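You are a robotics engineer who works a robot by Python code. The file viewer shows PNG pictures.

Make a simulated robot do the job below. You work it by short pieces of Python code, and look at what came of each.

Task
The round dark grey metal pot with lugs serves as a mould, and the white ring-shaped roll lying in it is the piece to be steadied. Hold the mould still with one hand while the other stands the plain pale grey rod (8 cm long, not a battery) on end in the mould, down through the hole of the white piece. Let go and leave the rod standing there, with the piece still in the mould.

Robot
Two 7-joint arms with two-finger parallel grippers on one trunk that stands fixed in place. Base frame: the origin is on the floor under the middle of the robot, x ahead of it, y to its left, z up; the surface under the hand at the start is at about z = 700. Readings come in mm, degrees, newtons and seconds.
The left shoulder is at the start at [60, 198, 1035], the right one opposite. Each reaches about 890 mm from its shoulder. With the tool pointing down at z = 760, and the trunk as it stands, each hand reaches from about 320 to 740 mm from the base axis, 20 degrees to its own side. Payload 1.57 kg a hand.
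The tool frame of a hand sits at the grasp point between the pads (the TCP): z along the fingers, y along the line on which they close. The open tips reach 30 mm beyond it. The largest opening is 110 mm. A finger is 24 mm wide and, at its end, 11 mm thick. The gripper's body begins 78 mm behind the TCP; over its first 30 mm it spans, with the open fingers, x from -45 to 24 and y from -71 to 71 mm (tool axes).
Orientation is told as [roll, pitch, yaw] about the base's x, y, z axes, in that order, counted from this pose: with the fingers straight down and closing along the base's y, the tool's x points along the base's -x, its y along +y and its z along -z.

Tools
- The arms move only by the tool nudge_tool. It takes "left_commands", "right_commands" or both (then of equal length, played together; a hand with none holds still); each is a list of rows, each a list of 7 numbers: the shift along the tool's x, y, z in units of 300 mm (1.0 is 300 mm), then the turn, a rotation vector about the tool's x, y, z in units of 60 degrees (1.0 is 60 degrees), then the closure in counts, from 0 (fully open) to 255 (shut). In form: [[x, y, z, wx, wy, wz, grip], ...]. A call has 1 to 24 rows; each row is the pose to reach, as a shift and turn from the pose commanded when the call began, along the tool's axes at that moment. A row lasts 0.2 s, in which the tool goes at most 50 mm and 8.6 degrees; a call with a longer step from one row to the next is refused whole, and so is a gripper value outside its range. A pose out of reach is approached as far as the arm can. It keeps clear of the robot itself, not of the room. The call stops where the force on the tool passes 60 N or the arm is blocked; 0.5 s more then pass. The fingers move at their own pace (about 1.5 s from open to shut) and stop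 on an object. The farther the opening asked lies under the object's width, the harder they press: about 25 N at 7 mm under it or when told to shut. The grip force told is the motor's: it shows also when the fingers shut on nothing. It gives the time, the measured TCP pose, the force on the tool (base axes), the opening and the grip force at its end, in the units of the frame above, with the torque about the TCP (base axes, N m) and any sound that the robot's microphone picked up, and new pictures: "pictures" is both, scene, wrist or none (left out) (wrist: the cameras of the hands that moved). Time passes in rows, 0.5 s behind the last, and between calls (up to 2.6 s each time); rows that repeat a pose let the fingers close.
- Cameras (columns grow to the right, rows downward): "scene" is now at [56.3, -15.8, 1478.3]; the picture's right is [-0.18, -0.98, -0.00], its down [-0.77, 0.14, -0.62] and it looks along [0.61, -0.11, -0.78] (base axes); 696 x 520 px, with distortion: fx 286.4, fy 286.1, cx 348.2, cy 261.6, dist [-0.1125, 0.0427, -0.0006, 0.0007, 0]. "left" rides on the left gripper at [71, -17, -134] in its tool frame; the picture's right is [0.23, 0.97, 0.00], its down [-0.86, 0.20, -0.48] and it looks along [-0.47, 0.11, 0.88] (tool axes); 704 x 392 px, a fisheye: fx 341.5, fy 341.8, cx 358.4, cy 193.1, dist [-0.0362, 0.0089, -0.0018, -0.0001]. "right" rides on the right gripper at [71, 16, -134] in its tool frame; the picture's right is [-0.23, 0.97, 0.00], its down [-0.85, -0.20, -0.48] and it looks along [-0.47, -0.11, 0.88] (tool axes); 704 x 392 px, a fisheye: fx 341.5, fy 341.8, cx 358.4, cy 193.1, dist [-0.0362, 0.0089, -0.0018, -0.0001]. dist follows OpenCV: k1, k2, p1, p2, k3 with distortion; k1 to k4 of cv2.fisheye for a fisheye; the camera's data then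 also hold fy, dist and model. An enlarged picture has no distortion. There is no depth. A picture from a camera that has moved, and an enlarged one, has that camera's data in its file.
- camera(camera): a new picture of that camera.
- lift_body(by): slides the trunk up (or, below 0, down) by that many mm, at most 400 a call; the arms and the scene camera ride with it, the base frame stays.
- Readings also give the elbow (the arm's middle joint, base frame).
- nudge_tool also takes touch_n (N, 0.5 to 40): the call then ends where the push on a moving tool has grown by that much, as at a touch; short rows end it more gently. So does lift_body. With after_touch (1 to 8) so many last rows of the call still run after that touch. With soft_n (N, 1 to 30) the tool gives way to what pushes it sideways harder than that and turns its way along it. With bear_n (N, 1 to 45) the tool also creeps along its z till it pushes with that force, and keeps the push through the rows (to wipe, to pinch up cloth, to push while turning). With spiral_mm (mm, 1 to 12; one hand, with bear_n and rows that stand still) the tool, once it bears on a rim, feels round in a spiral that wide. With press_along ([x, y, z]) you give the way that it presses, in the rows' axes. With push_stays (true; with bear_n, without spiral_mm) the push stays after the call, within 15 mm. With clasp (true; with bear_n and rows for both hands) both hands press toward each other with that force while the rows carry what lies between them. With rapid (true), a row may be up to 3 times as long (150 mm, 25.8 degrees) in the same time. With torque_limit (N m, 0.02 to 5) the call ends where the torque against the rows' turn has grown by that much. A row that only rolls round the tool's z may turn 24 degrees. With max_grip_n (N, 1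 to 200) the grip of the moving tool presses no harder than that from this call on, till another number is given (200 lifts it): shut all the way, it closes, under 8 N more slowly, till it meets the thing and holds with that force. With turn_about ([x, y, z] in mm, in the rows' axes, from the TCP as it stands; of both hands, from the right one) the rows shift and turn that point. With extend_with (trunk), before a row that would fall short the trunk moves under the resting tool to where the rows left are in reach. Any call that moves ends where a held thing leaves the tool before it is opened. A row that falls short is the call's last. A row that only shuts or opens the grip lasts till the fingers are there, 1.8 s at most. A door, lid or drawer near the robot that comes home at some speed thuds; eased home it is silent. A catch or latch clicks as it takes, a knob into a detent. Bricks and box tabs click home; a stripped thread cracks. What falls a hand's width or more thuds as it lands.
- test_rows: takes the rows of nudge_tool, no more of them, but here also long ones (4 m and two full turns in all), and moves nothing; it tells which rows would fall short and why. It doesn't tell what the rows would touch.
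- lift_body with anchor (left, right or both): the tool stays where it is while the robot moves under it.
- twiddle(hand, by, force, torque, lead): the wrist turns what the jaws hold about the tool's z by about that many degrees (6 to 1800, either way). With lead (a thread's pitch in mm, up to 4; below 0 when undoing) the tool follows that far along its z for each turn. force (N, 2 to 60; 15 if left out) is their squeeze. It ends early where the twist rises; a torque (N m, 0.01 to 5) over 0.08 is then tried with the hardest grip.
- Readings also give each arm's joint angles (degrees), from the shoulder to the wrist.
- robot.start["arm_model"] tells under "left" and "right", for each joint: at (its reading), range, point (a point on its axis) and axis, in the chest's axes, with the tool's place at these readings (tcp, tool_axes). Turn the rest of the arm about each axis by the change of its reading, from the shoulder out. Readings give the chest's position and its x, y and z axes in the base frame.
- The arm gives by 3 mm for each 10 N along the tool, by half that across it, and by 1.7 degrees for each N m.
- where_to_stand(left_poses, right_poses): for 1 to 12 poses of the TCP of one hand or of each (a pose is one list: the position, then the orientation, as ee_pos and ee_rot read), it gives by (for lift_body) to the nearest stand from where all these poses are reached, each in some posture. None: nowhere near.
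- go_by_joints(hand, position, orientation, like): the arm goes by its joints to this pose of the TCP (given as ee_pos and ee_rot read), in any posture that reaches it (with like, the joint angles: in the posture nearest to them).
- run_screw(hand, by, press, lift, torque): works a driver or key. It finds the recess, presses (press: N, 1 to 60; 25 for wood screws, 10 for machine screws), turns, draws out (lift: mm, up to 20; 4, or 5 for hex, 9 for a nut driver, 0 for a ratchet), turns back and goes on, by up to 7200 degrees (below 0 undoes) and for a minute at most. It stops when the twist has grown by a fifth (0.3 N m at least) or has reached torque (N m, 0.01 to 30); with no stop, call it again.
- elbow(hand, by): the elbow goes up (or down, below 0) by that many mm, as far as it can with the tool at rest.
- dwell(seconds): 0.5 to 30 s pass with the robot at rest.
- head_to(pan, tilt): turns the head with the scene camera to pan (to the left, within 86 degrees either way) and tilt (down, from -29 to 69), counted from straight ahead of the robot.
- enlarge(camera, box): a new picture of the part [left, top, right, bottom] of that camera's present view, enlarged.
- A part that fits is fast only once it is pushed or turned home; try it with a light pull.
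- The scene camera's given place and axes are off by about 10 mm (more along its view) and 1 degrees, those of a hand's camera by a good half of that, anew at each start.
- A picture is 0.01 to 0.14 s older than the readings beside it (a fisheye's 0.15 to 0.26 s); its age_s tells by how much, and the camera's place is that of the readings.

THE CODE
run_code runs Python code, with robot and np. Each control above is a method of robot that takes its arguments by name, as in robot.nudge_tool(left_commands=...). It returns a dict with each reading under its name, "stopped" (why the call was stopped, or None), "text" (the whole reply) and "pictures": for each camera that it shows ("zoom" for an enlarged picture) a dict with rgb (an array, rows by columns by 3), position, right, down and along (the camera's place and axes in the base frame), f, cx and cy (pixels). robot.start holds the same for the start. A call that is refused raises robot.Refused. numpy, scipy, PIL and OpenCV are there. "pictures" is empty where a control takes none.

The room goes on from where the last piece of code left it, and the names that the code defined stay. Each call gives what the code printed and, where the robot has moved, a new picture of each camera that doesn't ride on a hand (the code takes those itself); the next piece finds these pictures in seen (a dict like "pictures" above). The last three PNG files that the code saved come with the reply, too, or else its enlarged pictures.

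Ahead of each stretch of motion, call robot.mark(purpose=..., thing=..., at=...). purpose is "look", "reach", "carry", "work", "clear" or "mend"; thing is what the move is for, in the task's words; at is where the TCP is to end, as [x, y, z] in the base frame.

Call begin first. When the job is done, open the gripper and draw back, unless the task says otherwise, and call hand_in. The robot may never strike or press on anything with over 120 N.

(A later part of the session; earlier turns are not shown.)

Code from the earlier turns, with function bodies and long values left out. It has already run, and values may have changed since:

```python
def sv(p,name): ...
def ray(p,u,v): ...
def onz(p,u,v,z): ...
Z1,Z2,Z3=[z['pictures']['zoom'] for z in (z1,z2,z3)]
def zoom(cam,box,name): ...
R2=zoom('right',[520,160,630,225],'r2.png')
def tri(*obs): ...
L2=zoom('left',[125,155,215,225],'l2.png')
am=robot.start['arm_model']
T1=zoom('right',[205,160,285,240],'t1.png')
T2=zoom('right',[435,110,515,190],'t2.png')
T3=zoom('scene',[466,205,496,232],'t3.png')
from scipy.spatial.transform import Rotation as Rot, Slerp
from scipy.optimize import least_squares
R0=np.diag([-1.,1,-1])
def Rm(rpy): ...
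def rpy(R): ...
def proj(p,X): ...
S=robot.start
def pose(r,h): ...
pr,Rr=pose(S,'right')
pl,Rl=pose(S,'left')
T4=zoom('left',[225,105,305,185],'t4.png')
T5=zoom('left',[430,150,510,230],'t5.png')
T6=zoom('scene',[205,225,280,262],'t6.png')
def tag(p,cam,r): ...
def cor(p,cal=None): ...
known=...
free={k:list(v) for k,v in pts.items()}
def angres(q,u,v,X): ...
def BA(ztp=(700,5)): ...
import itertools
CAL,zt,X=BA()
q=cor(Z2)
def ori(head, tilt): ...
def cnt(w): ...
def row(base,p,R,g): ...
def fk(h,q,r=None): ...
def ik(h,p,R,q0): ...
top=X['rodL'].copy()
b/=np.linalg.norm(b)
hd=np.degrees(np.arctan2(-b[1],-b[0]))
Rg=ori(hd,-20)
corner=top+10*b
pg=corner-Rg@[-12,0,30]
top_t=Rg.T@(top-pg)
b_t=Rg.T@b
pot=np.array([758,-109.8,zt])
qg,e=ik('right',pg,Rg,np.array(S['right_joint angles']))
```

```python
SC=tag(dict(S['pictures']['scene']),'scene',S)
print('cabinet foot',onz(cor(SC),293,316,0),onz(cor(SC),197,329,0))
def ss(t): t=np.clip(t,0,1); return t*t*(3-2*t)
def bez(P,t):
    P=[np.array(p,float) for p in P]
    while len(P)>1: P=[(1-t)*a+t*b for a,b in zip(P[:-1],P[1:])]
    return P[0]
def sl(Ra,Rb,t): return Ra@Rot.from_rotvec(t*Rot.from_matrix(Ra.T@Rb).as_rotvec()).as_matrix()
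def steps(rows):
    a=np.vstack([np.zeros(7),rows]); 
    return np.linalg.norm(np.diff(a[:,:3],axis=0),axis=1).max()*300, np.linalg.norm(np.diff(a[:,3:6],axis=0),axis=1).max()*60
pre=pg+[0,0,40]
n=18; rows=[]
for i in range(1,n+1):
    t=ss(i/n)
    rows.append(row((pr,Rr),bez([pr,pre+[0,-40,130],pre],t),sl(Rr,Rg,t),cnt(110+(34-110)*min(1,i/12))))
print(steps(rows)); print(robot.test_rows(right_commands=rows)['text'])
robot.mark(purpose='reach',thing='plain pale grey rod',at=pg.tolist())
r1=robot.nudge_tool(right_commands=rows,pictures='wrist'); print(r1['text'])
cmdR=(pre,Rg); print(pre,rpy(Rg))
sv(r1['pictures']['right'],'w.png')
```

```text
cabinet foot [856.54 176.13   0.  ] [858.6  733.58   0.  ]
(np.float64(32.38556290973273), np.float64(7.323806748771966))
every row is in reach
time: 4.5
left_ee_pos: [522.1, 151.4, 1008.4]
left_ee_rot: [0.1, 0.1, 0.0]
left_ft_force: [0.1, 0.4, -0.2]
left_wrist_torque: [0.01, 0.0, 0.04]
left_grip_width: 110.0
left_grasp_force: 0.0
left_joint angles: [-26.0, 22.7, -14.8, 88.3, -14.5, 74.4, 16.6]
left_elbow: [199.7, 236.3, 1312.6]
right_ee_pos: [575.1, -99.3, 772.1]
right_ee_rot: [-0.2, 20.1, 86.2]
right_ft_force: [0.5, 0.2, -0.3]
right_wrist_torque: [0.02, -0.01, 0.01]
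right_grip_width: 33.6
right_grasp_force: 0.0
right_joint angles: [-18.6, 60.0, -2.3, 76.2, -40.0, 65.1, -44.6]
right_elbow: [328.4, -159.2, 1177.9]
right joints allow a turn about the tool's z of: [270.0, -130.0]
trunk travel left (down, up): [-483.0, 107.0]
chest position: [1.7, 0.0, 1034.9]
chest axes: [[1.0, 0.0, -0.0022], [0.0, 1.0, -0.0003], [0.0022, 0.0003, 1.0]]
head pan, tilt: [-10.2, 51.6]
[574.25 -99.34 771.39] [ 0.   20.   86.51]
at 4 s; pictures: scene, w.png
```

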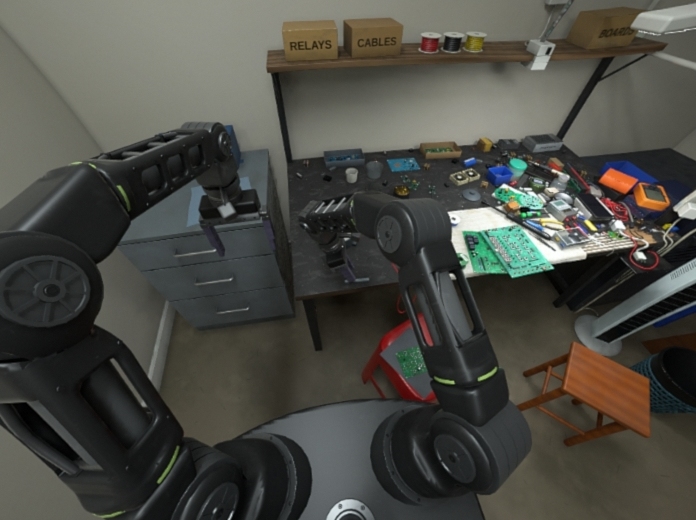

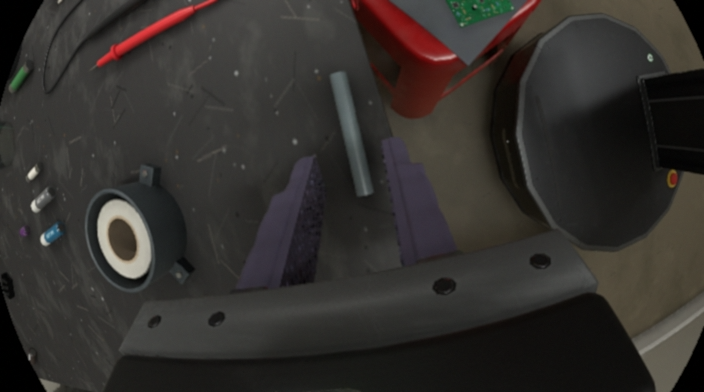

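```python
R3=tag(zoom('right',[270,55,430,215],'r3.png'),'right',r1)
R4=tag(zoom('right',[70,155,220,305],'r4.png'),'right',r1)
L3=tag(zoom('left',[130,40,230,120],'l3.png'),'left',r1)
for k,v in X.items(): print(k,proj(cor(R3),v),proj(cor(R4),v),proj(cor(L3),v))
p1,Rr1=pose(r1,'right'); print(Rr1.T@(R3['position']-p1))
for x in (12,-12):
  for y in (-17.3,17.3): print(x,y,proj(cor(R3),p1+Rr1@[x,y,30]),proj(cor(L3),p1+Rr1@[x,y,30]))
```

```text
rodL [441.   624.22] [1109.88  218.16] [472.05 441.42]
rodR [325.18 115.56] [1037.38 -100.26] [186.09 358.23]
speck [148.66 406.43] [926.87  81.83] [330.74 522.86]
speck2 [459.57 245.91] [1121.5   -18.66] [279.97 324.56]
speck3 [232.14 102.09] [ 979.13 -108.69] [178.45 398.65]
speck4 [437.76 765.62] [1107.85  306.68] [564.3  482.65]
boltL [-420.91  994.91] [570.32 450.21] [541.27 929.8 ]
boltR [-604.86  526.27] [455.17 156.85] [287.87 879.61]
speck5 [-414.03  455.13] [574.63 112.31] [293.54 790.9 ]
speck6 [-442.47  251.05] [556.82 -15.44] [188.49 748.35]
speck7 [-320.24  691.35] [633.34 260.18] [424.51 814.81]
speck8 [-136.96 1082.79] [748.07 505.23] [654.54 843.77]
[  70.35   16.17 -135.43]
12 -17.3 [230.13 464.02] [265.63 499.28]
12 17.3 [497.65 403.09] [261.02 368.56]
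-12 -17.3 [281.33 624.55] [369.26 517.45]
-12 17.3 [533.47 570.68] [369.01 390.94]
at 4 s; pictures: r3.png, r4.png, l3.png
```

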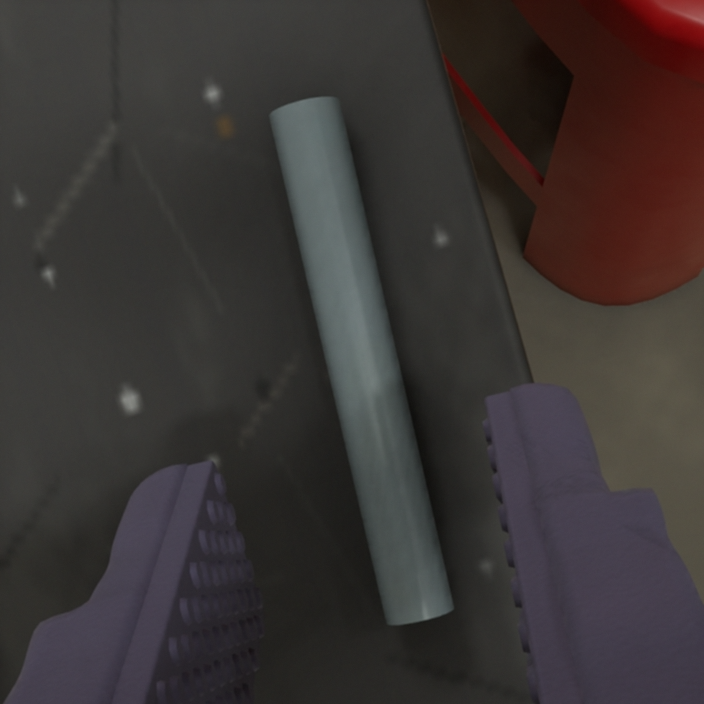

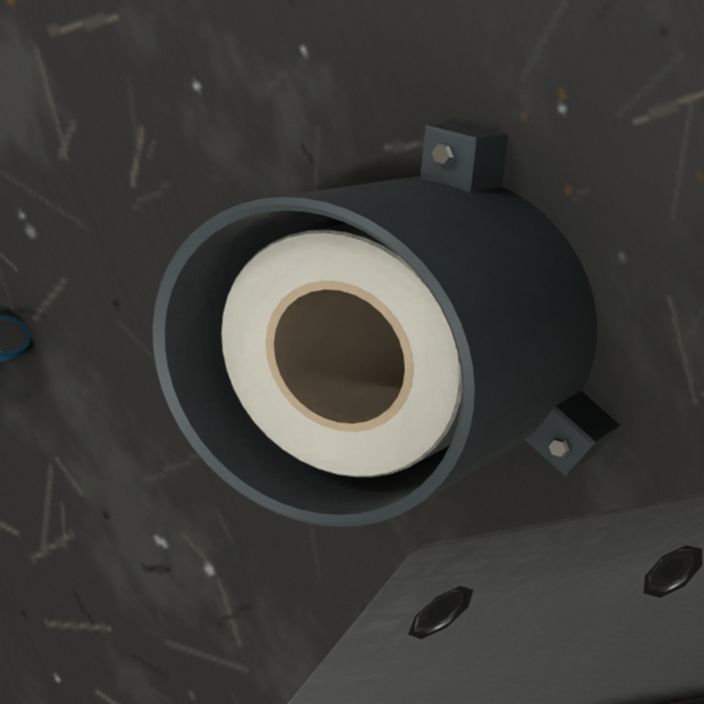

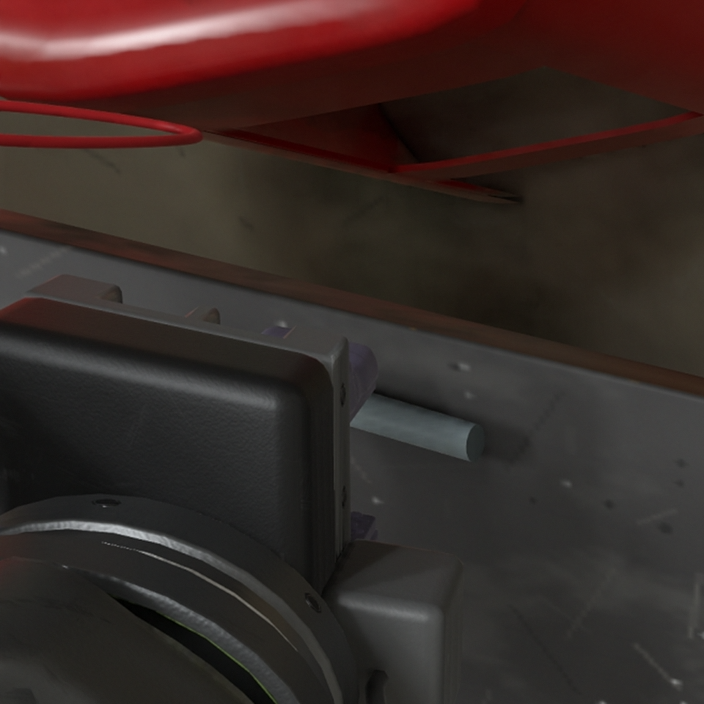

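```python
def camR(p): return np.array([p['right'],p['down'],p['along']]).T
CT={'left':np.array([71,-17,-134.]),'right':np.array([71,16,-134.])}
print(Rr.T@camR(P0right),'\n',Rr1.T@camR(r1['pictures']['right']),'\n',Rg.T@camR(r1['pictures']['right']))
print('tcp from cam',R3['position']-Rr1@CT['right'],p1,pre, T1['position']-Rr@CT['right'],pr)
prc=T1['position']-Rr@CT['right']; plc=T4['position']-Rl@CT['left']; p1c=R3['position']-Rr1@CT['right']
known=[(T1,413,132,prc+Rr@[12,-55.8,30]),(T1,535,412,prc+Rr@[-12,-55.8,30]),(T2,157,186,prc+Rr@[12,55.8,30]),
(T3,281,397,prc+Rr@[12,-55.8,30]),(T3,225,311,prc+Rr@[-12,-55.8,30]),
(T4,398,186,plc+Rl@[12,-55.8,30]),(T5,313,171,plc+Rl@[12,55.8,30]),(T5,192,452,plc+Rl@[-12,55.8,30]),
(T6,184,376,plc+Rl@[12,55.8,30]),(T6,193,308,plc+Rl@[-12,55.8,30]),(T6,617,320,plc+Rl@[12,-55.8,30]),
(R3,214,461,p1c+Rr1@[12,-17.8,30]),(R3,486,396,p1c+Rr1@[12,17.8,30])]
for k,o in {'rodL':(R3,420,617),'rodR':(R3,304.5,106.5),'speck':(R3,130,400),'speck2':(R3,441,238),'speck3':(R3,212,93),
 'boltL':(R4,559,447),'boltR':(R4,442,153),'speck5':(R4,562,108),'speck7':(R4,622,257)}.items(): free[k].append(o)
CAL,zt,X=BA()
for k,v in X.items(): print(k,v)
def circfit(obs,x0):
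    def f(x):
        return [np.linalg.norm(onz(cor(p),u,v,x[2])[:2]-x[:2])-x[3] for p,uv in obs for u,v in uv]
    s=least_squares(f,x0); return s.x,np.abs(s.fun).max()
rim_obs=[(Z2,[(212,210),(467,210),(340,119),(340,303)]),(R4,[(153,335),(290,197),(475,395),(337,527)]),(R2,[(407,385),(318,313)]),(L2,[(205,412),(315,317)])]
hole_obs=[(Z2,[(286,224),(393,224),(340,186),(340,263)]),(R4,[(274,345),(327,289),(405,367),(352,424)]),(R2,[(319,394),(285,366)])]
ring_obs=[(Z2,[(242,226),(437,226),(340,155)]),(R4,[(222,335),(320,231),(360,476)]),(R2,[(362,382)]),(L2,[(259,402)])]
print('rim',circfit(rim_obs,[758,-110,742,40])); print('hole',circfit(hole_obs,[758,-110,735,16])); print('ring',circfit(ring_obs,[758,-110,735,30]))
q=cor(R3); zc=(X['rodL'][2]+X['rodR'][2])/2
print('dia',np.linalg.norm(onz(q,270,115,zc)-onz(q,339,98,zc)),np.linalg.norm(onz(q,387,625,zc)-onz(q,453,609,zc)))
for z in (zc-2,zc,zc+2):
    a=onz(q,420,617,z); c=onz(q,304.5,106.5,z); print(a,c,np.linalg.norm(a-c),np.degrees(np.arctan2(*(a-c)[1::-1])))
```

```text
[[-0.23 -0.85 -0.47]
 [ 0.97 -0.2  -0.11]
 [-0.   -0.48  0.88]] 
 [[-0.23 -0.86 -0.47]
 [ 0.97 -0.2  -0.11]
 [-0.   -0.48  0.88]] 
 [[-0.23 -0.86 -0.46]
 [ 0.97 -0.2  -0.11]
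 [ 0.   -0.48  0.88]]
tcp from cam [575.   -98.19 773.21] [575.1 -99.3 772.1] [574.25 -99.34 771.39] [ 534.49 -384.84  983.25] [ 533.  -387.1  981.6]
cost 11.119449513651732 n 136 max 1.3342597339200284 zt 701.0827974141781
{'scene': array([-3.39,  6.98,  9.34, -0.12,  0.24,  0.56]), 'left': array([ 1.05, -2.38, -5.13,  0.5 , -0.23,  0.01]), 'right': array([ 1.21,  3.91,  0.97,  0.06, -0.17,  0.33])}
rodL [575.73 -88.08 706.89]
rodR [ 570.84 -168.    706.85]
speck [ 611.92 -134.43  701.08]
speck2 [ 556.62 -144.13  701.07]
speck3 [ 584.65 -175.48  701.09]
speck4 [583.19 -64.33 701.07]
boltL [733.92 -67.23 714.06]
boltR [ 733.97 -150.41  714.49]
speck5 [ 707.39 -154.05  701.09]
speck6 [ 699.65 -186.71  701.09]
speck7 [ 706.21 -111.35  701.09]
speck8 [699.06 -35.1  701.09]
rim (array([ 757.53, -108.58,  746.1 ,   39.78]), np.float64(0.37820889867898444))
hole (array([ 757.55, -108.58,  739.19,   16.73]), np.float64(0.36183521390103124))
ring (array([ 757.39, -108.66,  739.  ,   30.61]), np.float64(0.13377497333212673))
dia 10.785051087231334 10.853297344249585
[576.09 -88.07 704.87] [ 571.03 -168.6   704.87] 80.68972482810281 86.40383629243122
[575.88 -88.35 706.87] [ 570.86 -168.14  706.87] 79.94952116259371 86.40383629243118
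[575.67 -88.63 708.87] [ 570.7  -167.69  708.87] 79.20931749708461 86.40383629243128
at 4 s; pictures: none, as the robot has not moved
```

```python
top=np.array([575.3,-88.9,705.5]); corner=top+10*b; corner[2]=700
pg=corner-Rg@[-12,0,30]; print(pg)
zs=[767,762,757,752,747,742.5,739,736.5,735,734,733.2,732.5,731.8,731.1,730.4,729.7,729,730.2]
rows=[row(cmdR,np.r_[pg[:2],z],Rg,cnt(34)) for z in zs]
robot.mark(purpose='reach',thing='plain pale grey rod',at=pg.tolist())
r2=robot.nudge_tool(right_commands=rows,touch_n=2.5,after_touch=1,pictures='wrist'); print(r2['text'])
R5=tag(zoom('right',[250,15,470,235],'r5.png'),'right',r2)
p2,Rr2=pose(r2,'right'); print(R5['position']-Rr2@CT['right'])
```

```text
[574.63 -99.9  732.3 ]
time: 8.8
left_ee_pos: [522.1, 151.4, 1008.5]
left_ee_rot: [0.1, 0.1, 0.0]
left_ft_force: [-0.1, -0.3, 0.1]
left_wrist_torque: [0.0, 0.0, -0.01]
left_grip_width: 110.0
left_grasp_force: 0.2
left_joint angles: [-26.0, 22.7, -14.8, 88.3, -14.5, 74.4, 16.6]
left_elbow: [199.7, 236.3, 1312.6]
right_ee_pos: [576.6, -99.1, 732.5]
right_ee_rot: [-0.2, 20.1, 86.2]
right_ft_force: [0.6, 0.0, 0.2]
right_wrist_torque: [-0.01, -0.02, 0.0]
right_grip_width: 33.6
right_grasp_force: 0.1
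right_joint angles: [-17.7, 64.4, -3.1, 74.9, -40.7, 61.9, -43.4]
right_elbow: [338.5, -150.6, 1158.9]
right joints allow a turn about the tool's z of: [260.0, -140.0]
a touch in row 17; it went on from row 18
trunk travel left (down, up): [-483.0, 107.0]
chest position: [1.7, 0.0, 1034.9]
chest axes: [[1.0, 0.0, -0.0022], [0.0, 1.0, -0.0004], [0.0022, 0.0004, 1.0]]
head pan, tilt: [-10.2, 51.6]
[575.9  -98.39 734.51]
at 9 s; pictures: scene, r5.png
```

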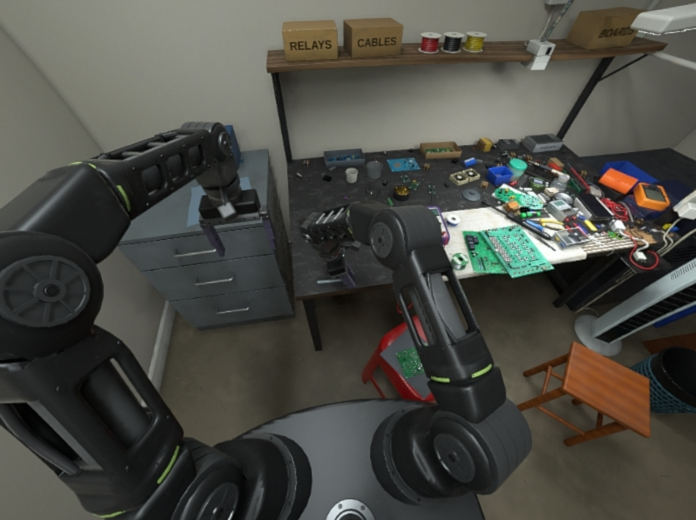

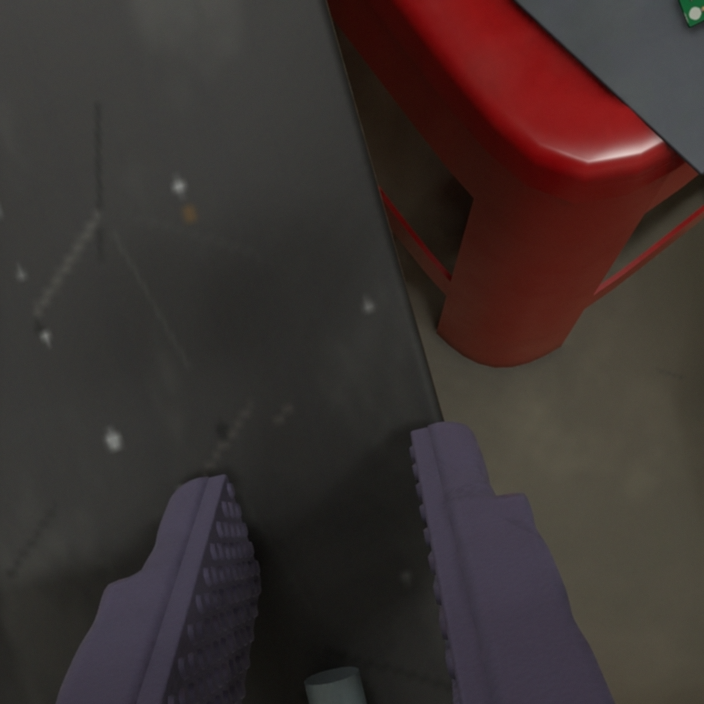

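```python
Z4=tag(zoom('scene',[295,250,375,310],'z4.png'),'scene',r2)
L4=tag(zoom('left',[160,45,300,145],'l4.png'),'left',r2)
sv(robot.camera(camera='right')['pictures']['right'],'w.png')
```

```text
at 9 s; pictures: z4.png, l4.png, w.png
```

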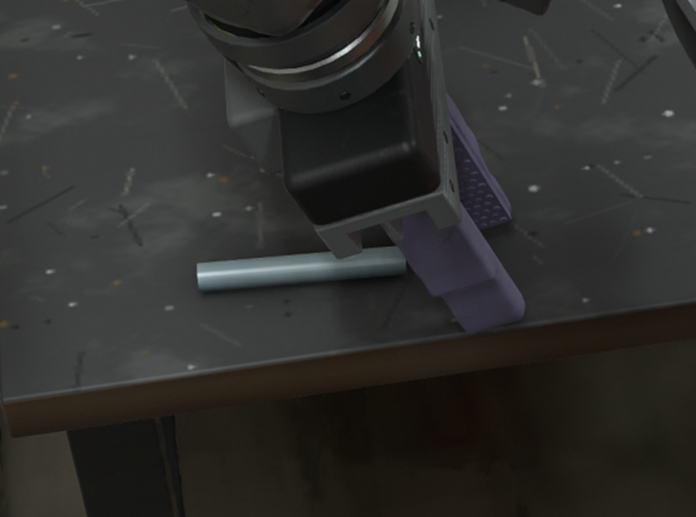

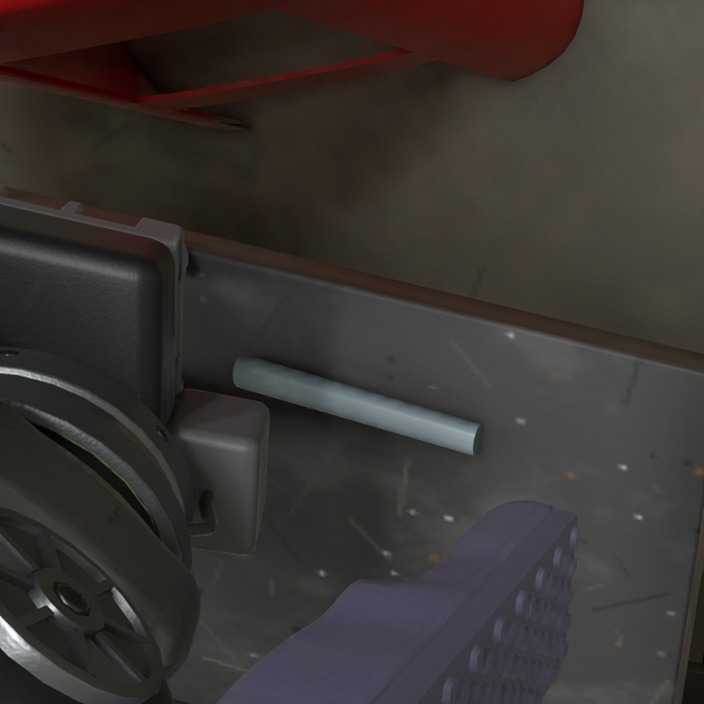

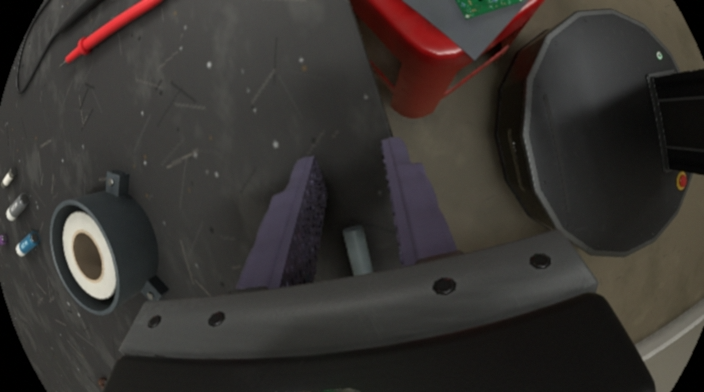

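```python
zc=706.8
print(onz(cor(Z4),201,277,zc),onz(cor(L4),479,440,zc),onz(cor(L4),240,372,zc),onz(cor(Z4),404,261,zc),onz(cor(R5),332,676,zc))
R6=tag(zoom('right',[315,210,395,290],'r6.png'),'right',r2)
R7=tag(zoom('right',[35,165,190,320],'r7.png'),'right',r2)
for k in ('speck','speck2','speck3'): print(k,proj(cor(R5),X[k]))
for k in ('boltL','boltR'): print(k,proj(cor(R7),X[k]))
```

```text
[587.84   0.36 706.8 ] [588.04   2.66 706.8 ] [583.56 -77.49 706.8 ] [582.32 -77.49 706.8 ] [584.49 -77.71 706.8 ]
speck [121.   434.85]
speck2 [375.77 301.79]
speck3 [186.91 182.39]
boltL [582.31 419.85]
boltR [470.73 155.72]
at 9 s; pictures: r6.png, r7.png
```

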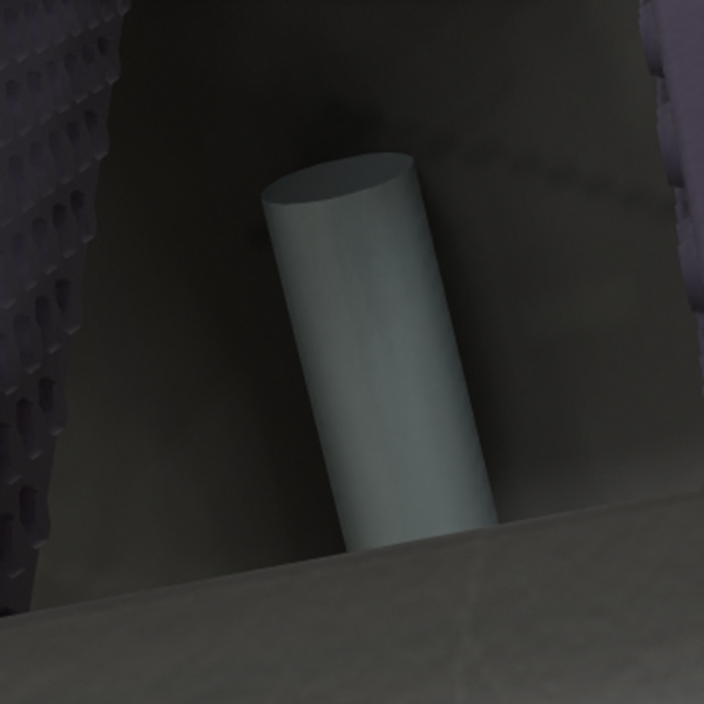

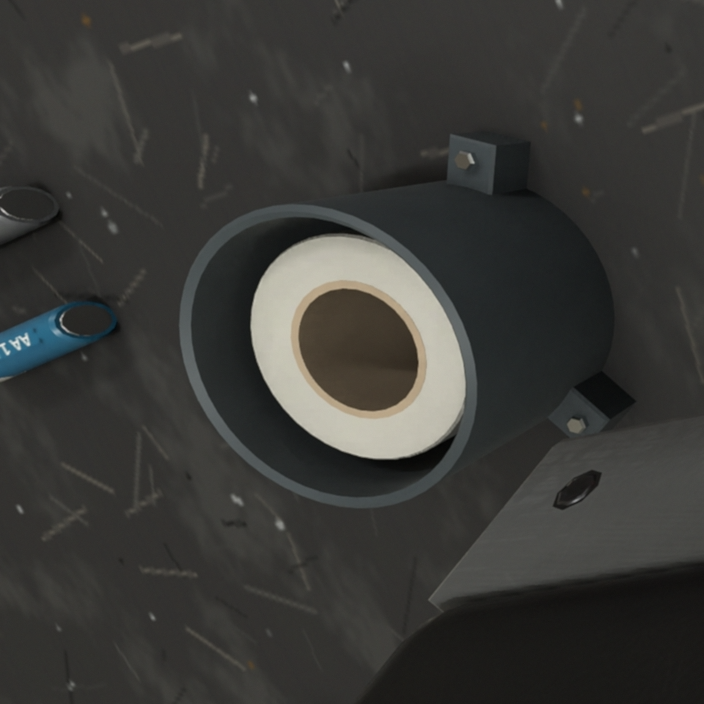

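```python
cmdR=(np.r_[pg[:2],732.3],Rg)
pg2=cmdR[0]+[12.2,90.5,0]
Rh=ori(-58,55)
cmdL=(np.array([522.,151,1008.3]),Rm([0,0,0]))
wl=np.array([560,245,1000.]); Rw=sl(cmdL[1],Rh,0.6)
n=14; rr=[]; rl=[]; qR=np.array(r2['right_joint angles'])
def segd(p,a,c):
    t=np.clip((p-a)@(c-a)/((c-a)@(c-a)),0,1); return np.linalg.norm(p-a-t*(c-a))
HP=np.array([[x,y,z] for x,y,z in [(0,66,30),(0,-66,30),(-45,71,-78),(-45,-71,-78),(24,71,-78),(24,-71,-78),(71,0,-134),(0,0,-173),(0,0,-243)]],float)
for i in range(1,n+1):
    tl=ss(i/10); t=ss((i-2)/12)
    pL=bez([cmdL[0],wl],tl); RL=sl(cmdL[1],Rw,tl)
    pR=bez([cmdR[0],cmdR[0]+[6,10,25],pg2+[0,-8,25],pg2],t)
    rl.append(row(cmdL,pL,RL,0)); rr.append(row(cmdR,pR,Rg,cnt(34)))
    qR,e=ik('right',pR,Rg,qR); P=fk('right',qR)[2]
    print(i,pR,round(min(segd(pL+RL@h,P[4],P[5]) for h in HP)),round(e,2))
print(steps(rl),steps(rr)); tt=robot.test_rows(left_commands=rl,right_commands=rr)['text']; print(tt)
if 'every row is in reach' in tt:
    robot.mark(purpose='reach',thing='plain pale grey rod',at=pg2.tolist())
    r3=robot.nudge_tool(left_commands=rl,right_commands=rr,pictures='wrist'); print(r3['text'])
    cmdR=(pg2,Rg); cmdL=(wl,Rw)
    R8=tag(zoom('right',[250,15,470,235],'r8.png'),'right',r3)
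    sv(r3['pictures']['left'],'wl.png')
```

```text
1 [574.63 -99.9  732.3 ] 120 0.0
2 [574.63 -99.9  732.3 ] 126 0.0
3 [574.98 -99.23 733.75] 133 0.0
4 [575.96 -96.7  737.44] 142 0.0
5 [577.43 -91.11 742.19] 149 0.0
6 [579.23 -81.73 746.7 ] 153 0.0
7 [581.14 -68.84 749.9 ] 153 0.0
8 [582.98 -53.9  751.05] 150 0.0
9 [584.54 -39.04 749.9 ] 144 0.0
10 [585.69 -26.41 746.7 ] 136 0.0
11 [586.4  -17.38 742.19] 128 0.0
12 [586.73 -12.18 737.44] 124 0.0
13 [586.82  -9.94 733.75] 123 0.0
14 [586.83  -9.4  732.3 ] 123 0.0
(np.float64(15.055965148737549), np.float64(6.948180614067799)) (np.float64(15.10064598956878), np.float64(0.0))
every row is in reach
time: 12.8
left_ee_pos: [560.6, 245.4, 1000.7]
left_ee_rot: [-8.5, -33.1, -30.5]
left_ft_force: [0.6, -0.2, 0.3]
left_wrist_torque: [0.0, 0.01, -0.03]
left_grip_width: 110.0
left_grasp_force: 0.0
left_joint angles: [0.0, 9.4, -11.8, 102.5, 15.7, 47.5, -57.0]
left_elbow: [145.2, 308.1, 1311.8]
right_ee_pos: [589.4, -9.6, 733.0]
right_ee_rot: [-0.3, 20.2, 86.2]
right_ft_force: [0.5, 0.6, -0.1]
right_wrist_torque: [-0.01, 0.02, -0.02]
right_grip_width: 33.6
right_grasp_force: 0.0
right_joint angles: [-23.6, 76.2, -0.4, 56.3, -37.6, 71.5, -42.5]
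right_elbow: [341.5, -96.1, 1116.0]
left joints allow a turn about the tool's z of: [120.0, -260.0]
right joints allow a turn about the tool's z of: [240.0, -130.0]
trunk travel left (down, up): [-483.0, 107.0]
chest position: [1.5, 1.1, 1034.5]
chest axes: [[1.0, 0.0, -0.0021], [0.0, 1.0, -0.001], [0.0021, 0.001, 1.0]]
head pan, tilt: [-10.2, 51.6]
at 13 s; pictures: scene, r8.png, wl.png
```

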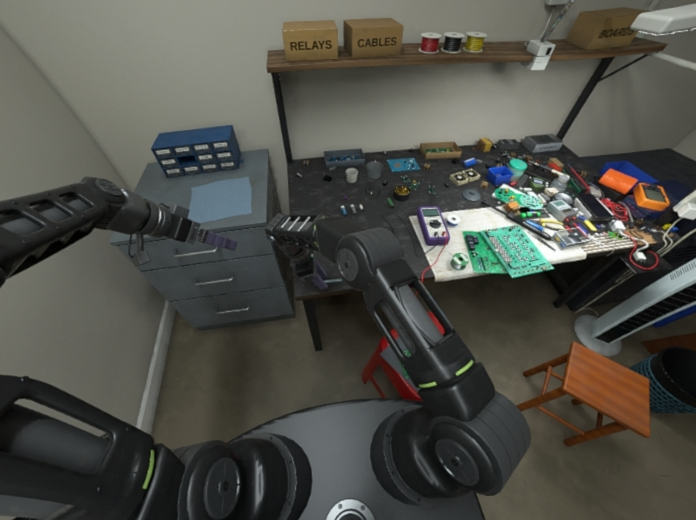

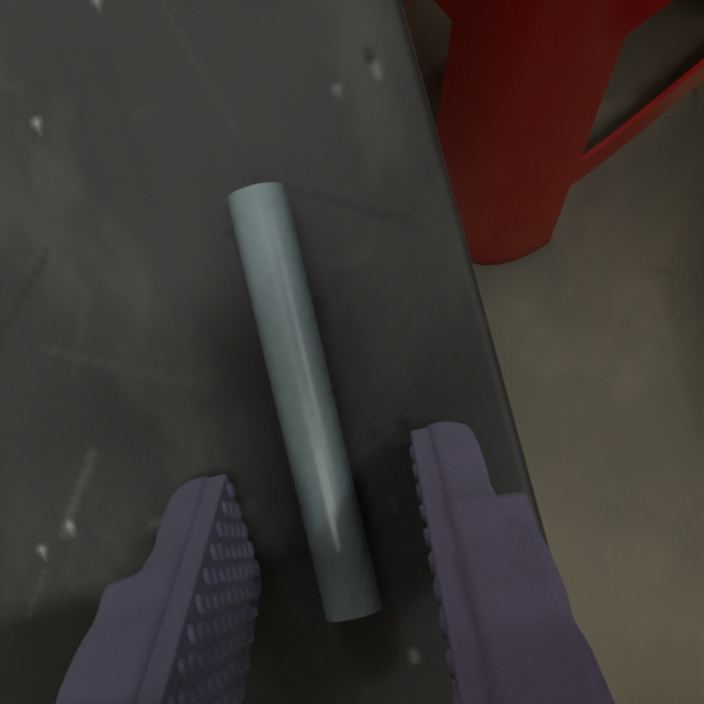

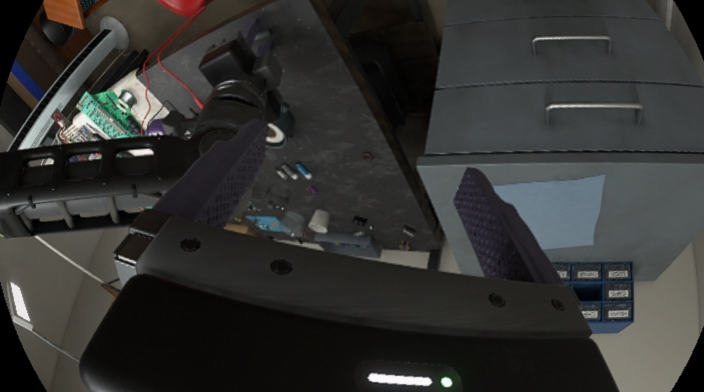

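```python
p3,Rr3=pose(r3,'right'); p3c=R8['position']-Rr3@CT['right']; print(p3c)
q=cor(R8); a=onz(q,354,614,706.8); c=onz(q,256,190,706.8); print(a,c,np.linalg.norm(a-c),Rr3.T@(a-p3c),Rr3.T@(c-p3c))
off=(Rr3.T@(a-p3c))[1]*0.8+(Rr3.T@(c-p3c))[1]*0.2
pg3=pg2+Rg[:,1]*off+[0,0,-0.4]; print(off,pg3)
robot.mark(purpose='reach',thing='plain pale grey rod',at=pg3.tolist())
rows=[row(cmdR,pg3,Rg,255)]*3
r4=robot.nudge_tool(right_commands=rows,pictures='wrist'); print(r4['text']); cmdR=(pg3,Rg)
R9=tag(zoom('right',[250,15,470,235],'r9.png'),'right',r4)
```

```text
[586.72  -8.96 735.11]
[587.8    1.01 706.8 ] [582.9  -79.46 706.8 ] 80.62186851861014 [-19.18  -0.3   23.11] [56.48 -0.6  50.95]
-0.3572899572477176 [587.19  -9.42 731.9 ]
time: 14.1
left_ee_pos: [560.6, 245.4, 1000.7]
left_ee_rot: [-8.5, -33.1, -30.5]
left_ft_force: [-0.1, 0.0, 0.3]
left_mean force: [0.04, 0.36, 0.39]
left_wrist_torque: [0.03, -0.01, -0.01]
left_grip_width: 110.0
left_grasp_force: 0.0
left_joint angles: [0.0, 9.4, -11.8, 102.5, 15.7, 47.5, -57.0]
left_elbow: [145.2, 308.1, 1311.8]
right_ee_pos: [589.9, -10.0, 733.5]
right_ee_rot: [-0.2, 20.2, 86.2]
right_ft_force: [-0.3, -0.4, 1.0]
right_mean force: [-0.06, -0.13, -0.15]
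right_wrist_torque: [0.0, -0.03, -0.04]
right_grip_width: 10.6
right_grasp_force: 24.5
right_joint angles: [-23.6, 76.3, -0.4, 55.9, -37.6, 71.8, -42.7]
right_elbow: [342.9, -98.1, 1113.1]
right joints allow a turn about the tool's z of: [240.0, -130.0]
trunk travel left (down, up): [-483.0, 107.0]
chest position: [1.6, 1.1, 1034.5]
chest axes: [[1.0, 0.0, -0.0021], [0.0, 1.0, -0.001], [0.0021, 0.001, 1.0]]
head pan, tilt: [-10.2, 51.6]
at 14 s; pictures: scene, r9.png
```

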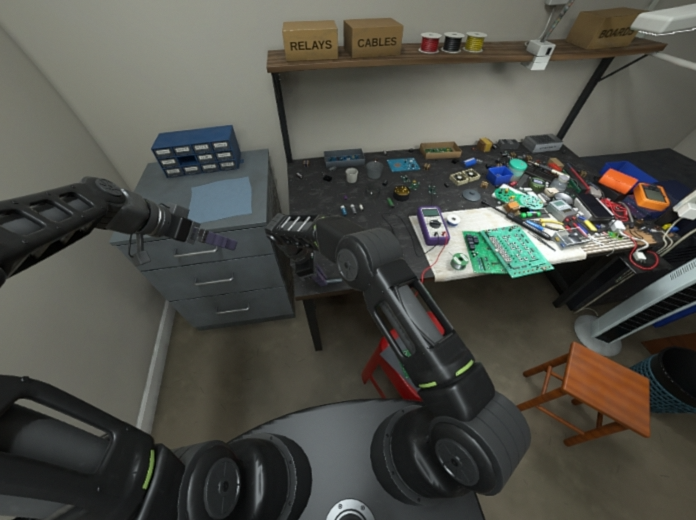

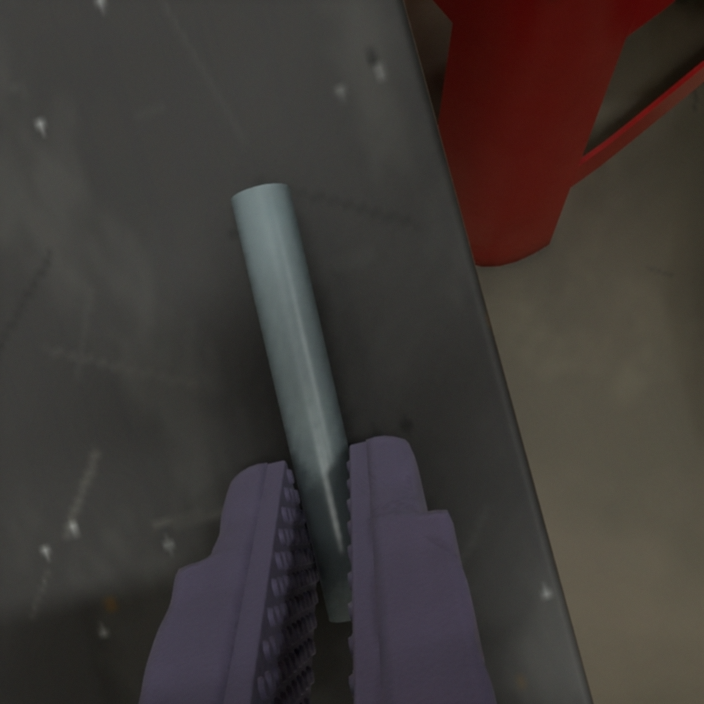

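```python
top_t=np.array([-19.2,0,22.5]); b_t=Rg.T@b; bot_t=top_t+80*b_t
pot=np.array([757.3,-109.2,700.])
Rf=ori(48,70); hov=pot+[0,0,70]-Rf@bot_t
ph=pot+[0,0,34]-Rh[:,2]*14; preL=ph-Rh[:,2]*65
def box(x,y,z,s=12): 
    g=lambda a:np.linspace(a[0],a[1],max(2,int((a[1]-a[0])/s)+1)); return np.array(np.meshgrid(g(x),g(y),g(z))).reshape(3,-1).T
def hand(w,h):
    cy=CT[h][1]
    return np.vstack([box((-12,12),(w/2,w/2+18),(-78,30)),box((-12,12),(-w/2-18,-w/2),(-78,30)),box((-45,24),(-71,71),(-135,-78)),box((45,95),(cy-22,cy+22),(-175,-115)),box((-48,48),(-48,48),(-290,-135),20)])
from scipy.spatial import cKDTree
HR=hand(11,'right'); HL=hand(110,'left')
def clear(pL,RL,pR,RR,HL=HL,HR=HR):
    A=pL+HL@RL.T; B=pR+HR@RR.T; return cKDTree(A).query(B)[0].min(),A[:,2].min(),B[:,2].min()
n=24; rr=[]; rl=[]; qR=np.array(r4['right_joint angles']); qL=np.array(r4['left_joint angles'])
for i in range(1,n+1):
    t=ss(i/23); tr=ss((i-2)/21); tl=ss((i-5)/19)
    pR=bez([cmdR[0],cmdR[0]+[0,-10,120],hov+[-60,-30,15],hov],t); RR=sl(Rg,Rf,tr)
    pL=bez([cmdL[0],preL-Rh[:,2]*130+[20,30,0],preL],tl); RL=sl(cmdL[1],Rh,tl)
    rl.append(row(cmdL,pL,RL,0)); rr.append(row(cmdR,pR,RR,255))
    qR,e=ik('right',pR,RR,qR); qL,e2=ik('left',pL,RL,qL)
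    print(i,pR+RR@bot_t,np.array(clear(pL,RL,pR,RR)),qR.round(),qL.round(),round(e+e2,1))
print(steps(rl),steps(rr)); print(robot.test_rows(left_commands=rl,right_commands=rr)['text'])
print(clear(ph,Rh,hov,Rf),clear(ph,Rh,hov-[0,0,35],Rf,hand(80,'left')),clear(ph,Rh,hov-[0,0,68],Rf,hand(80,'left')),clear(ph,Rh,hov-[0,0,68],Rf,hand(80,'left'),hand(30,'right')))
```

```text
1 [582.96 -79.12 706.16] [ 32.63 959.74 701.58] [-24.  77.  -0.  56. -37.  72. -43.] [  0.  10. -12. 102.  16.  48. -57.] 0.0
2 [583.07 -79.76 711.72] [ 33.66 959.74 707.14] [-24.  76.  -0.  56. -37.  72. -43.] [  0.  10. -12. 102.  16.  48. -57.] 0.0
3 [583.41 -80.87 719.52] [ 39.74 959.74 715.56] [-24.  74.   0.  57. -37.  72. -43.] [  0.  10. -12. 102.  16.  48. -57.] 0.0
4 [584.18 -82.56 728.2 ] [ 53.08 959.74 726.03] [-23.  71.   0.  60. -37.  71. -43.] [  0.  10. -12. 102.  16.  48. -57.] 0.0
5 [585.82 -85.16 737.12] [ 70.78 959.74 737.81] [-22.  68.   1.  63. -36.  68. -42.] [  0.  10. -12. 102.  16.  48. -57.] 0.0
6 [588.72 -88.87 745.68] [ 90.29 957.45 750.22] [-20.  64.   2.  67. -35.  65. -42.] [  0.  10. -12. 102.  16.  47. -58.] 0.0
7 [593.22 -93.74 753.41] [108.06 950.96 762.66] [-18.  60.   3.  71. -34.  61. -42.] [  0.  12. -11. 102.  17.  46. -58.] 0.0
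8 [599.54 -99.62 759.95] [120.9  940.91 774.65] [-15.  56.   4.  75. -33.  57. -43.] [  0.  14. -10. 102.  19.  44. -60.] 0.0
9 [ 607.79 -106.2   765.12] [128.86 928.   784.58] [-11.  52.   5.  78. -31.  52. -45.] [  0.  16.  -9. 102.  21.  41. -62.] 0.0
10 [ 617.93 -113.06  768.85] [129.61 912.95 792.21] [ -7.  49.   7.  81. -28.  48. -47.] [  1.  20.  -7. 101.  23.  38. -65.] 0.0
11 [ 629.79 -119.7   771.25] [123.27 896.45 798.54] [ -1.  47.  10.  83. -25.  43. -50.] [  2.  24.  -5. 100.  26.  35. -68.] 0.0
12 [ 643.06 -125.57  772.51] [118.67 879.16 803.63] [  5.  45.  14.  84. -21.  39. -54.] [  3.  28.  -2.  98.  28.  32. -71.] 0.0
13 [ 657.33 -130.2   772.89] [117.34 861.68 807.58] [ 12.  45.  18.  84. -17.  35. -59.] [  4.  33.   1.  96.  31.  29. -74.] 0.0
14 [ 672.14 -133.2   772.65] [118.05 844.55 810.57] [ 19.  46.  24.  84. -13.  31. -64.] [  5.  37.   4.  94.  32.  26. -78.] 0.0
15 [ 686.99 -134.34  772.08] [ 98.22 828.2  812.78] [ 25.  49.  30.  84.  -9.  29. -69.] [  6.  42.   7.  91.  33.  24. -81.] 0.0
16 [ 701.37 -133.58  771.4 ] [ 82.12 812.99 814.38] [ 31.  52.  35.  83.  -7.  26. -73.] [  7.  47.  10.  87.  34.  23. -84.] 0.0
17 [ 714.82 -131.07  770.78] [ 71.76 799.21 815.55] [ 36.  56.  41.  82.  -5.  25. -77.] [  7.  52.  12.  84.  34.  21. -87.] 0.0
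18 [ 726.92 -127.19  770.31] [ 63.17 787.05 816.4 ] [ 40.  60.  45.  81.  -3.  23. -81.] [  8.  56.  14.  80.  34.  21. -89.] 0.0
19 [ 737.33 -122.46  770.03] [ 54.81 776.63 811.95] [ 43.  64.  49.  80.  -2.  22. -84.] [  8.  60.  16.  77.  34.  20. -91.] 0.0
20 [ 745.78 -117.58  769.92] [ 53.1  768.02 802.59] [ 45.  68.  52.  79.  -2.  21. -87.] [  8.  64.  17.  74.  34.  20. -93.] 0.0
21 [ 752.05 -113.28  769.93] [ 55.65 761.24 795.6 ] [ 46.  71.  55.  78.  -1.  20. -89.] [  8.  67.  18.  71.  34.  20. -95.] 0.0
22 [ 755.95 -110.29  769.97] [ 58.55 756.33 791.23] [ 47.  73.  56.  78.  -1.  20. -90.] [  8.  69.  19.  69.  33.  20. -96.] 0.0
23 [ 757.3 -109.2  770. ] [ 59.42 753.31 789.71] [ 47.  74.  57.  78.  -1.  20. -90.] [  8.  70.  19.  68.  33.  21. -97.] 0.0
24 [ 757.3 -109.2  770. ] [ 59.75 752.28 789.71] [ 47.  74.  57.  78.  -1.  20. -90.] [  8.  70.  20.  67.  33.  21. -97.] 0.0
(np.float64(33.39507233924254), np.float64(2.468621954064871)) (np.float64(18.34879240049278), np.float64(6.869366158220263))
every row is in reach
(np.float64(27.444107379958144), np.float64(714.9929524869153), np.float64(789.7148724135287)) (np.float64(27.48340594590891), np.float64(714.9929524869153), np.float64(754.7148724135287)) (np.float64(7.489899448073885), np.float64(714.9929524869153), np.float64(721.7148724135287)) (np.float64(4.924651510272693), np.float64(714.9929524869153), np.float64(721.7148724135287))
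at 14 s; pictures: scene
```

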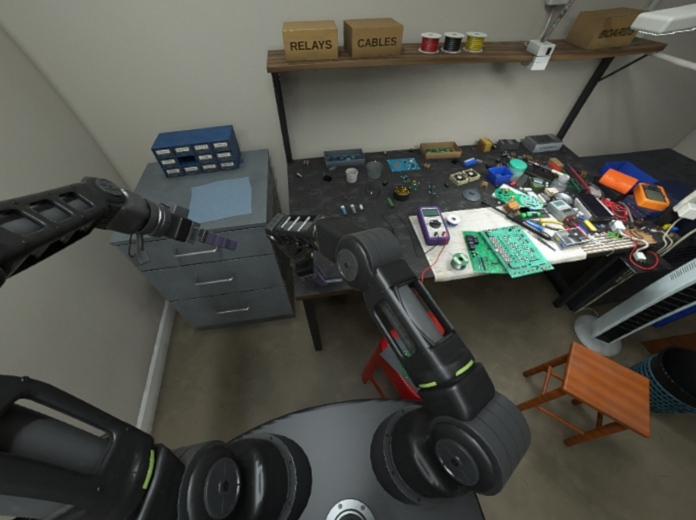

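```python
F3=tag(zoom('scene',[100,180,250,290],'f3.png'),'scene',r4)
for hr in (48,54,58):
  for hl,tl_,zc_ in ((-58,55,34),(-60,58,30.5),(-62,58,30.5)):
    A=ori(hl,tl_); B=ori(hr,70); pa=pot+[0,0,zc_]-A[:,2]*17; pb=pot+[0,0,3]-B@bot_t
    print(hr,hl,np.array(clear(pa,A,pb,B,hand(80,'left'),hand(28,'right'))),ik('right',pb,B,qR)[0].round(),ik('left',pa,A,qL)[0].round())
```

```text
48 -58 [  5.03 716.71 722.71] [ 48.  83.  57.  71.  -3.  21. -97.] [  0.  83.  15.  48.  32.  25. -92.]
48 -60 [  5.31 713.43 722.71] [ 48.  83.  57.  71.  -3.  21. -97.] [  3.  86.  19.  46.  32.  27. -97.]
48 -62 [  4.97 713.43 722.71] [ 48.  83.  57.  71.  -3.  21. -97.] [  2.  87.  18.  42.  31.  31. -96.]
54 -58 [  6.22 716.71 722.71] [ 45.  85.  56.  63.  -3.  32. -98.] [  0.  83.  15.  48.  32.  25. -92.]
54 -60 [  5.65 713.43 722.71] [ 45.  85.  56.  63.  -3.  32. -98.] [  3.  86.  19.  46.  32.  27. -97.]
54 -62 [  6.51 713.43 722.71] [ 45.  85.  56.  63.  -3.  32. -98.] [  2.  87.  18.  42.  31.  31. -96.]
58 -58 [  6.3  716.71 722.71] [ 42.  86.  56.  56.  -3.  40. -99.] [  0.  83.  15.  48.  32.  25. -92.]
58 -60 [  7.29 713.43 722.71] [ 42.  86.  56.  56.  -3.  40. -99.] [  3.  86.  19.  46.  32.  27. -97.]
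58 -62 [  6.76 713.43 722.71] [ 42.  86.  56.  56.  -3.  40. -99.] [  2.  87.  18.  42.  31.  31. -96.]
at 14 s; pictures: f3.png
```

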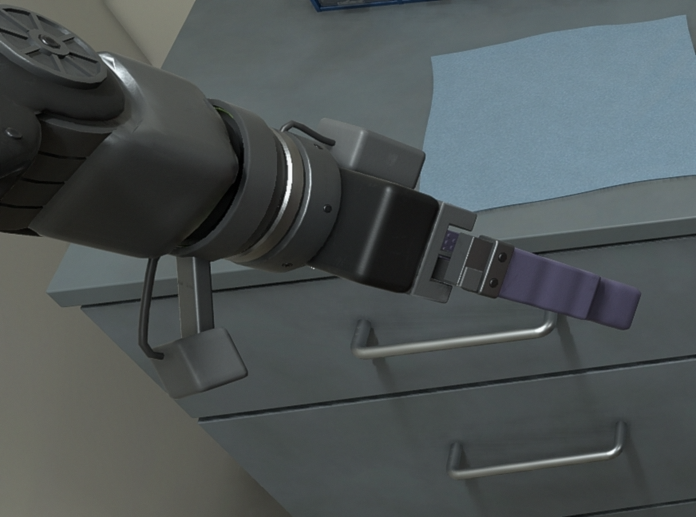

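```python
p4,Rl4=pose(r4,'left')
def intool(p,u,v,pt,Rt,y):
    o,d=ray(cor(p),u,v); o=Rt.T@(o-pt); d=Rt.T@d; return o+d*(y-o[1])/d[1]
for uv in [(247,376),(180,398),(150,352),(222,327)]: print('cam',intool(F3,*uv,p4,Rl4,-17))
for uv in [(630,330),(641,290),(498,295),(513,250)]: print('fing',intool(F3,*uv,p4,Rl4,-66))
def clear2(pL,RL,pR,RR,HL,HR):
    A=pL+HL@RL.T; B=pR+HR@RR.T; d,j=cKDTree(A).query(B); i=d.argmin(); return round(d[i],1),HL[j[i]],HR[i]
def hand2(w,h):
    cy=CT[h][1]
    return np.vstack([box((-12,12),(w/2,w/2+11),(0,30),3),box((-12,12),(-w/2-11,-w/2),(0,30),3),box((-12,12),(w/2,w/2+16),(-78,0),3),box((-12,12),(-w/2-16,-w/2),(-78,0),3),box((-24,24),(-66,66),(-135,-78),5),box((-45,-24),(-35,35),(-150,-95),5),box((45,95),(cy-22,cy+22),(-175,-115)),box((-48,48),(-48,48),(-290,-135),20)])
for hr in (48,54,60):
  for hl,tl_,zc_ in ((-58,55,34),(-60,58,30.5),(-60,62,30),(-52,58,30.5),(-66,58,30.5)):
    A=ori(hl,tl_); B=ori(hr,70); pa=pot+[0,0,zc_]-A[:,2]*17; pb=pot+[0,0,3]-B@bot_t
    print(hr,hl,tl_,clear2(pa,A,pb,B,hand2(80,'left'),hand2(26,'right')),clear2(pa,A,pb,B,hand2(80,'left'),hand2(11,'right'))[0])
```

```text
cam [  79.86  -17.   -129.68]
cam [  93.71  -17.   -153.61]
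cam [  76.23  -17.   -171.11]
cam [  60.36  -17.   -147.14]
fing [ 12.67 -66.    31.04]
fing [-10.59 -66.    29.15]
fing [ 13.28 -66.   -60.69]
fing [ -9.93 -66.   -61.02]
48 -58 55 (np.float64(1.6), array([-12., -40., -15.]), array([12., 29., -3.])) 5.0
48 -60 58 (np.float64(4.9), array([-12., -40., -15.]), array([12., 29.,  0.])) 9.1
48 -60 62 (np.float64(7.5), array([-12., -40., -12.]), array([12., 29.,  0.])) 11.2
48 -52 58 (np.float64(3.4), array([-12., -40., -18.]), array([12., 29., -3.])) 7.4
48 -66 58 (np.float64(7.1), array([-12., -40., -12.]), array([12., 29.,  0.])) 10.9
54 -58 55 (np.float64(2.1), array([-12., -40., -12.]), array([12., 29.,  0.])) 6.4
54 -60 58 (np.float64(7.1), array([-12., -40., -12.]), array([12., 29.,  0.])) 10.9
54 -60 62 (np.float64(9.4), array([-12., -40.,  -9.]), array([12., 29.,  0.])) 12.8
54 -52 58 (np.float64(4.3), array([-12., -40., -15.]), array([12., 29.,  0.])) 8.6
54 -66 58 (np.float64(9.4), array([-12. , -43.2,  -6. ]), array([12., 29.,  0.])) 12.9
60 -58 55 (np.float64(4.8), array([-12. , -43.2,  -6. ]), array([12., 29.,  0.])) 8.4
60 -60 58 (np.float64(9.4), array([-12. , -43.2,  -6. ]), array([12., 29.,  0.])) 12.9
60 -60 62 (np.float64(11.4), array([-12. , -43.2,  -6. ]), array([12., 29.,  0.])) 14.5
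60 -52 58 (np.float64(6.3), array([-12., -40., -12.]), array([12., 29.,  0.])) 10.2
60 -66 58 (np.float64(11.1), array([-12., -40.,  -3.]), array([12., 24.,  9.])) 15.0
at 14 s; pictures: none, as the robot has not moved
```

```python
Rf=ori(57,70); hov=pot+[0,0,70]-Rf@bot_t
Rh=ori(-62,60); ph=pot+[0,0,30.5]-Rh[:,2]*17; preL=ph-Rh[:,2]*65
n=24; rr=[]; rl=[]; cl=[]
for i in range(1,n+1):
    t=ss(i/23); tr=ss((i-2)/21); tl=ss((i-5)/19)
    pR=bez([cmdR[0],cmdR[0]+[0,-10,120],hov+[-60,-30,15],hov],t); RR=sl(Rg,Rf,tr)
    pL=bez([cmdL[0],preL-Rh[:,2]*130+[25,30,5],preL],tl); RL=sl(cmdL[1],Rh,tl)
    rl.append(row(cmdL,pL,RL,0)); rr.append(row(cmdR,pR,RR,255)); cl.append(clear(pL,RL,pR,RR)[0])
print(np.round(cl),steps(rl),steps(rr)); tt=robot.test_rows(left_commands=rl,right_commands=rr)['text']; print(tt)
if 'every row is in reach' in tt and min(cl)>30:
    robot.mark(purpose='carry',thing='plain pale grey rod',at=hov.tolist())
    r5=robot.nudge_tool(left_commands=rl,right_commands=rr,pictures='wrist'); print(r5['text'])
    cmdR=(hov,Rf); cmdL=(preL,Rh); print(hov,rpy(Rf),preL,rpy(Rh))
    R10=tag(zoom('right',[250,15,470,235],'r10.png'),'right',r5)
    sv(r5['pictures']['left'],'wl.png')
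    Z5=tag(zoom('scene',[295,200,395,275],'z5.png'),'scene',r5)
```

```text
[ 33.  34.  40.  54.  72.  92. 111. 126. 136. 139. 136. 135. 137. 126.
 108.  92.  82.  75.  66.  62.  63.  65.  68.  68.] (np.float64(33.3296526129556), np.float64(2.9377898594758336)) (np.float64(18.722490929569247), np.float64(6.689195672979329))
every row is in reach
time: 19.9
left_ee_pos: [723.7, -46.5, 771.8]
left_ee_rot: [0.2, -59.8, -62.3]
left_ft_force: [-0.8, 0.8, 0.0]
left_wrist_torque: [-0.02, 0.0, -0.03]
left_grip_width: 110.0
left_grasp_force: 0.0
left_joint angles: [11.4, 73.6, 21.6, 64.3, 39.0, 26.8, -109.0]
left_elbow: [363.5, 261.1, 1070.4]
right_ee_pos: [741.9, -133.0, 841.9]
right_ee_rot: [-0.3, -69.9, 57.3]
right_ft_force: [-0.7, -0.7, -0.5]
right_wrist_torque: [0.02, -0.01, -0.02]
right_grip_width: 10.6
right_grasp_force: 24.4
right_joint angles: [41.6, 73.1, 50.9, 65.6, 7.4, 36.2, -97.9]
right_elbow: [305.1, -392.2, 1034.5]
left joints allow a turn about the tool's z of: [120.0, -290.0]
right joints allow a turn about the tool's z of: [300.0, -100.0]
trunk travel left (down, up): [-483.0, 107.0]
chest position: [2.6, -0.7, 1034.2]
chest axes: [[1.0, 0.0, -0.0028], [0.0, 1.0, 0.0005], [0.0028, -0.0005, 1.0]]
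head pan, tilt: [-10.2, 51.6]
[ 742.21 -132.44  839.65] [  0. -70.  57.] [723.96 -46.5  771.5 ] [  0. -60. -62.]
at 20 s; pictures: scene, r10.png, wl.png, z5.png
```

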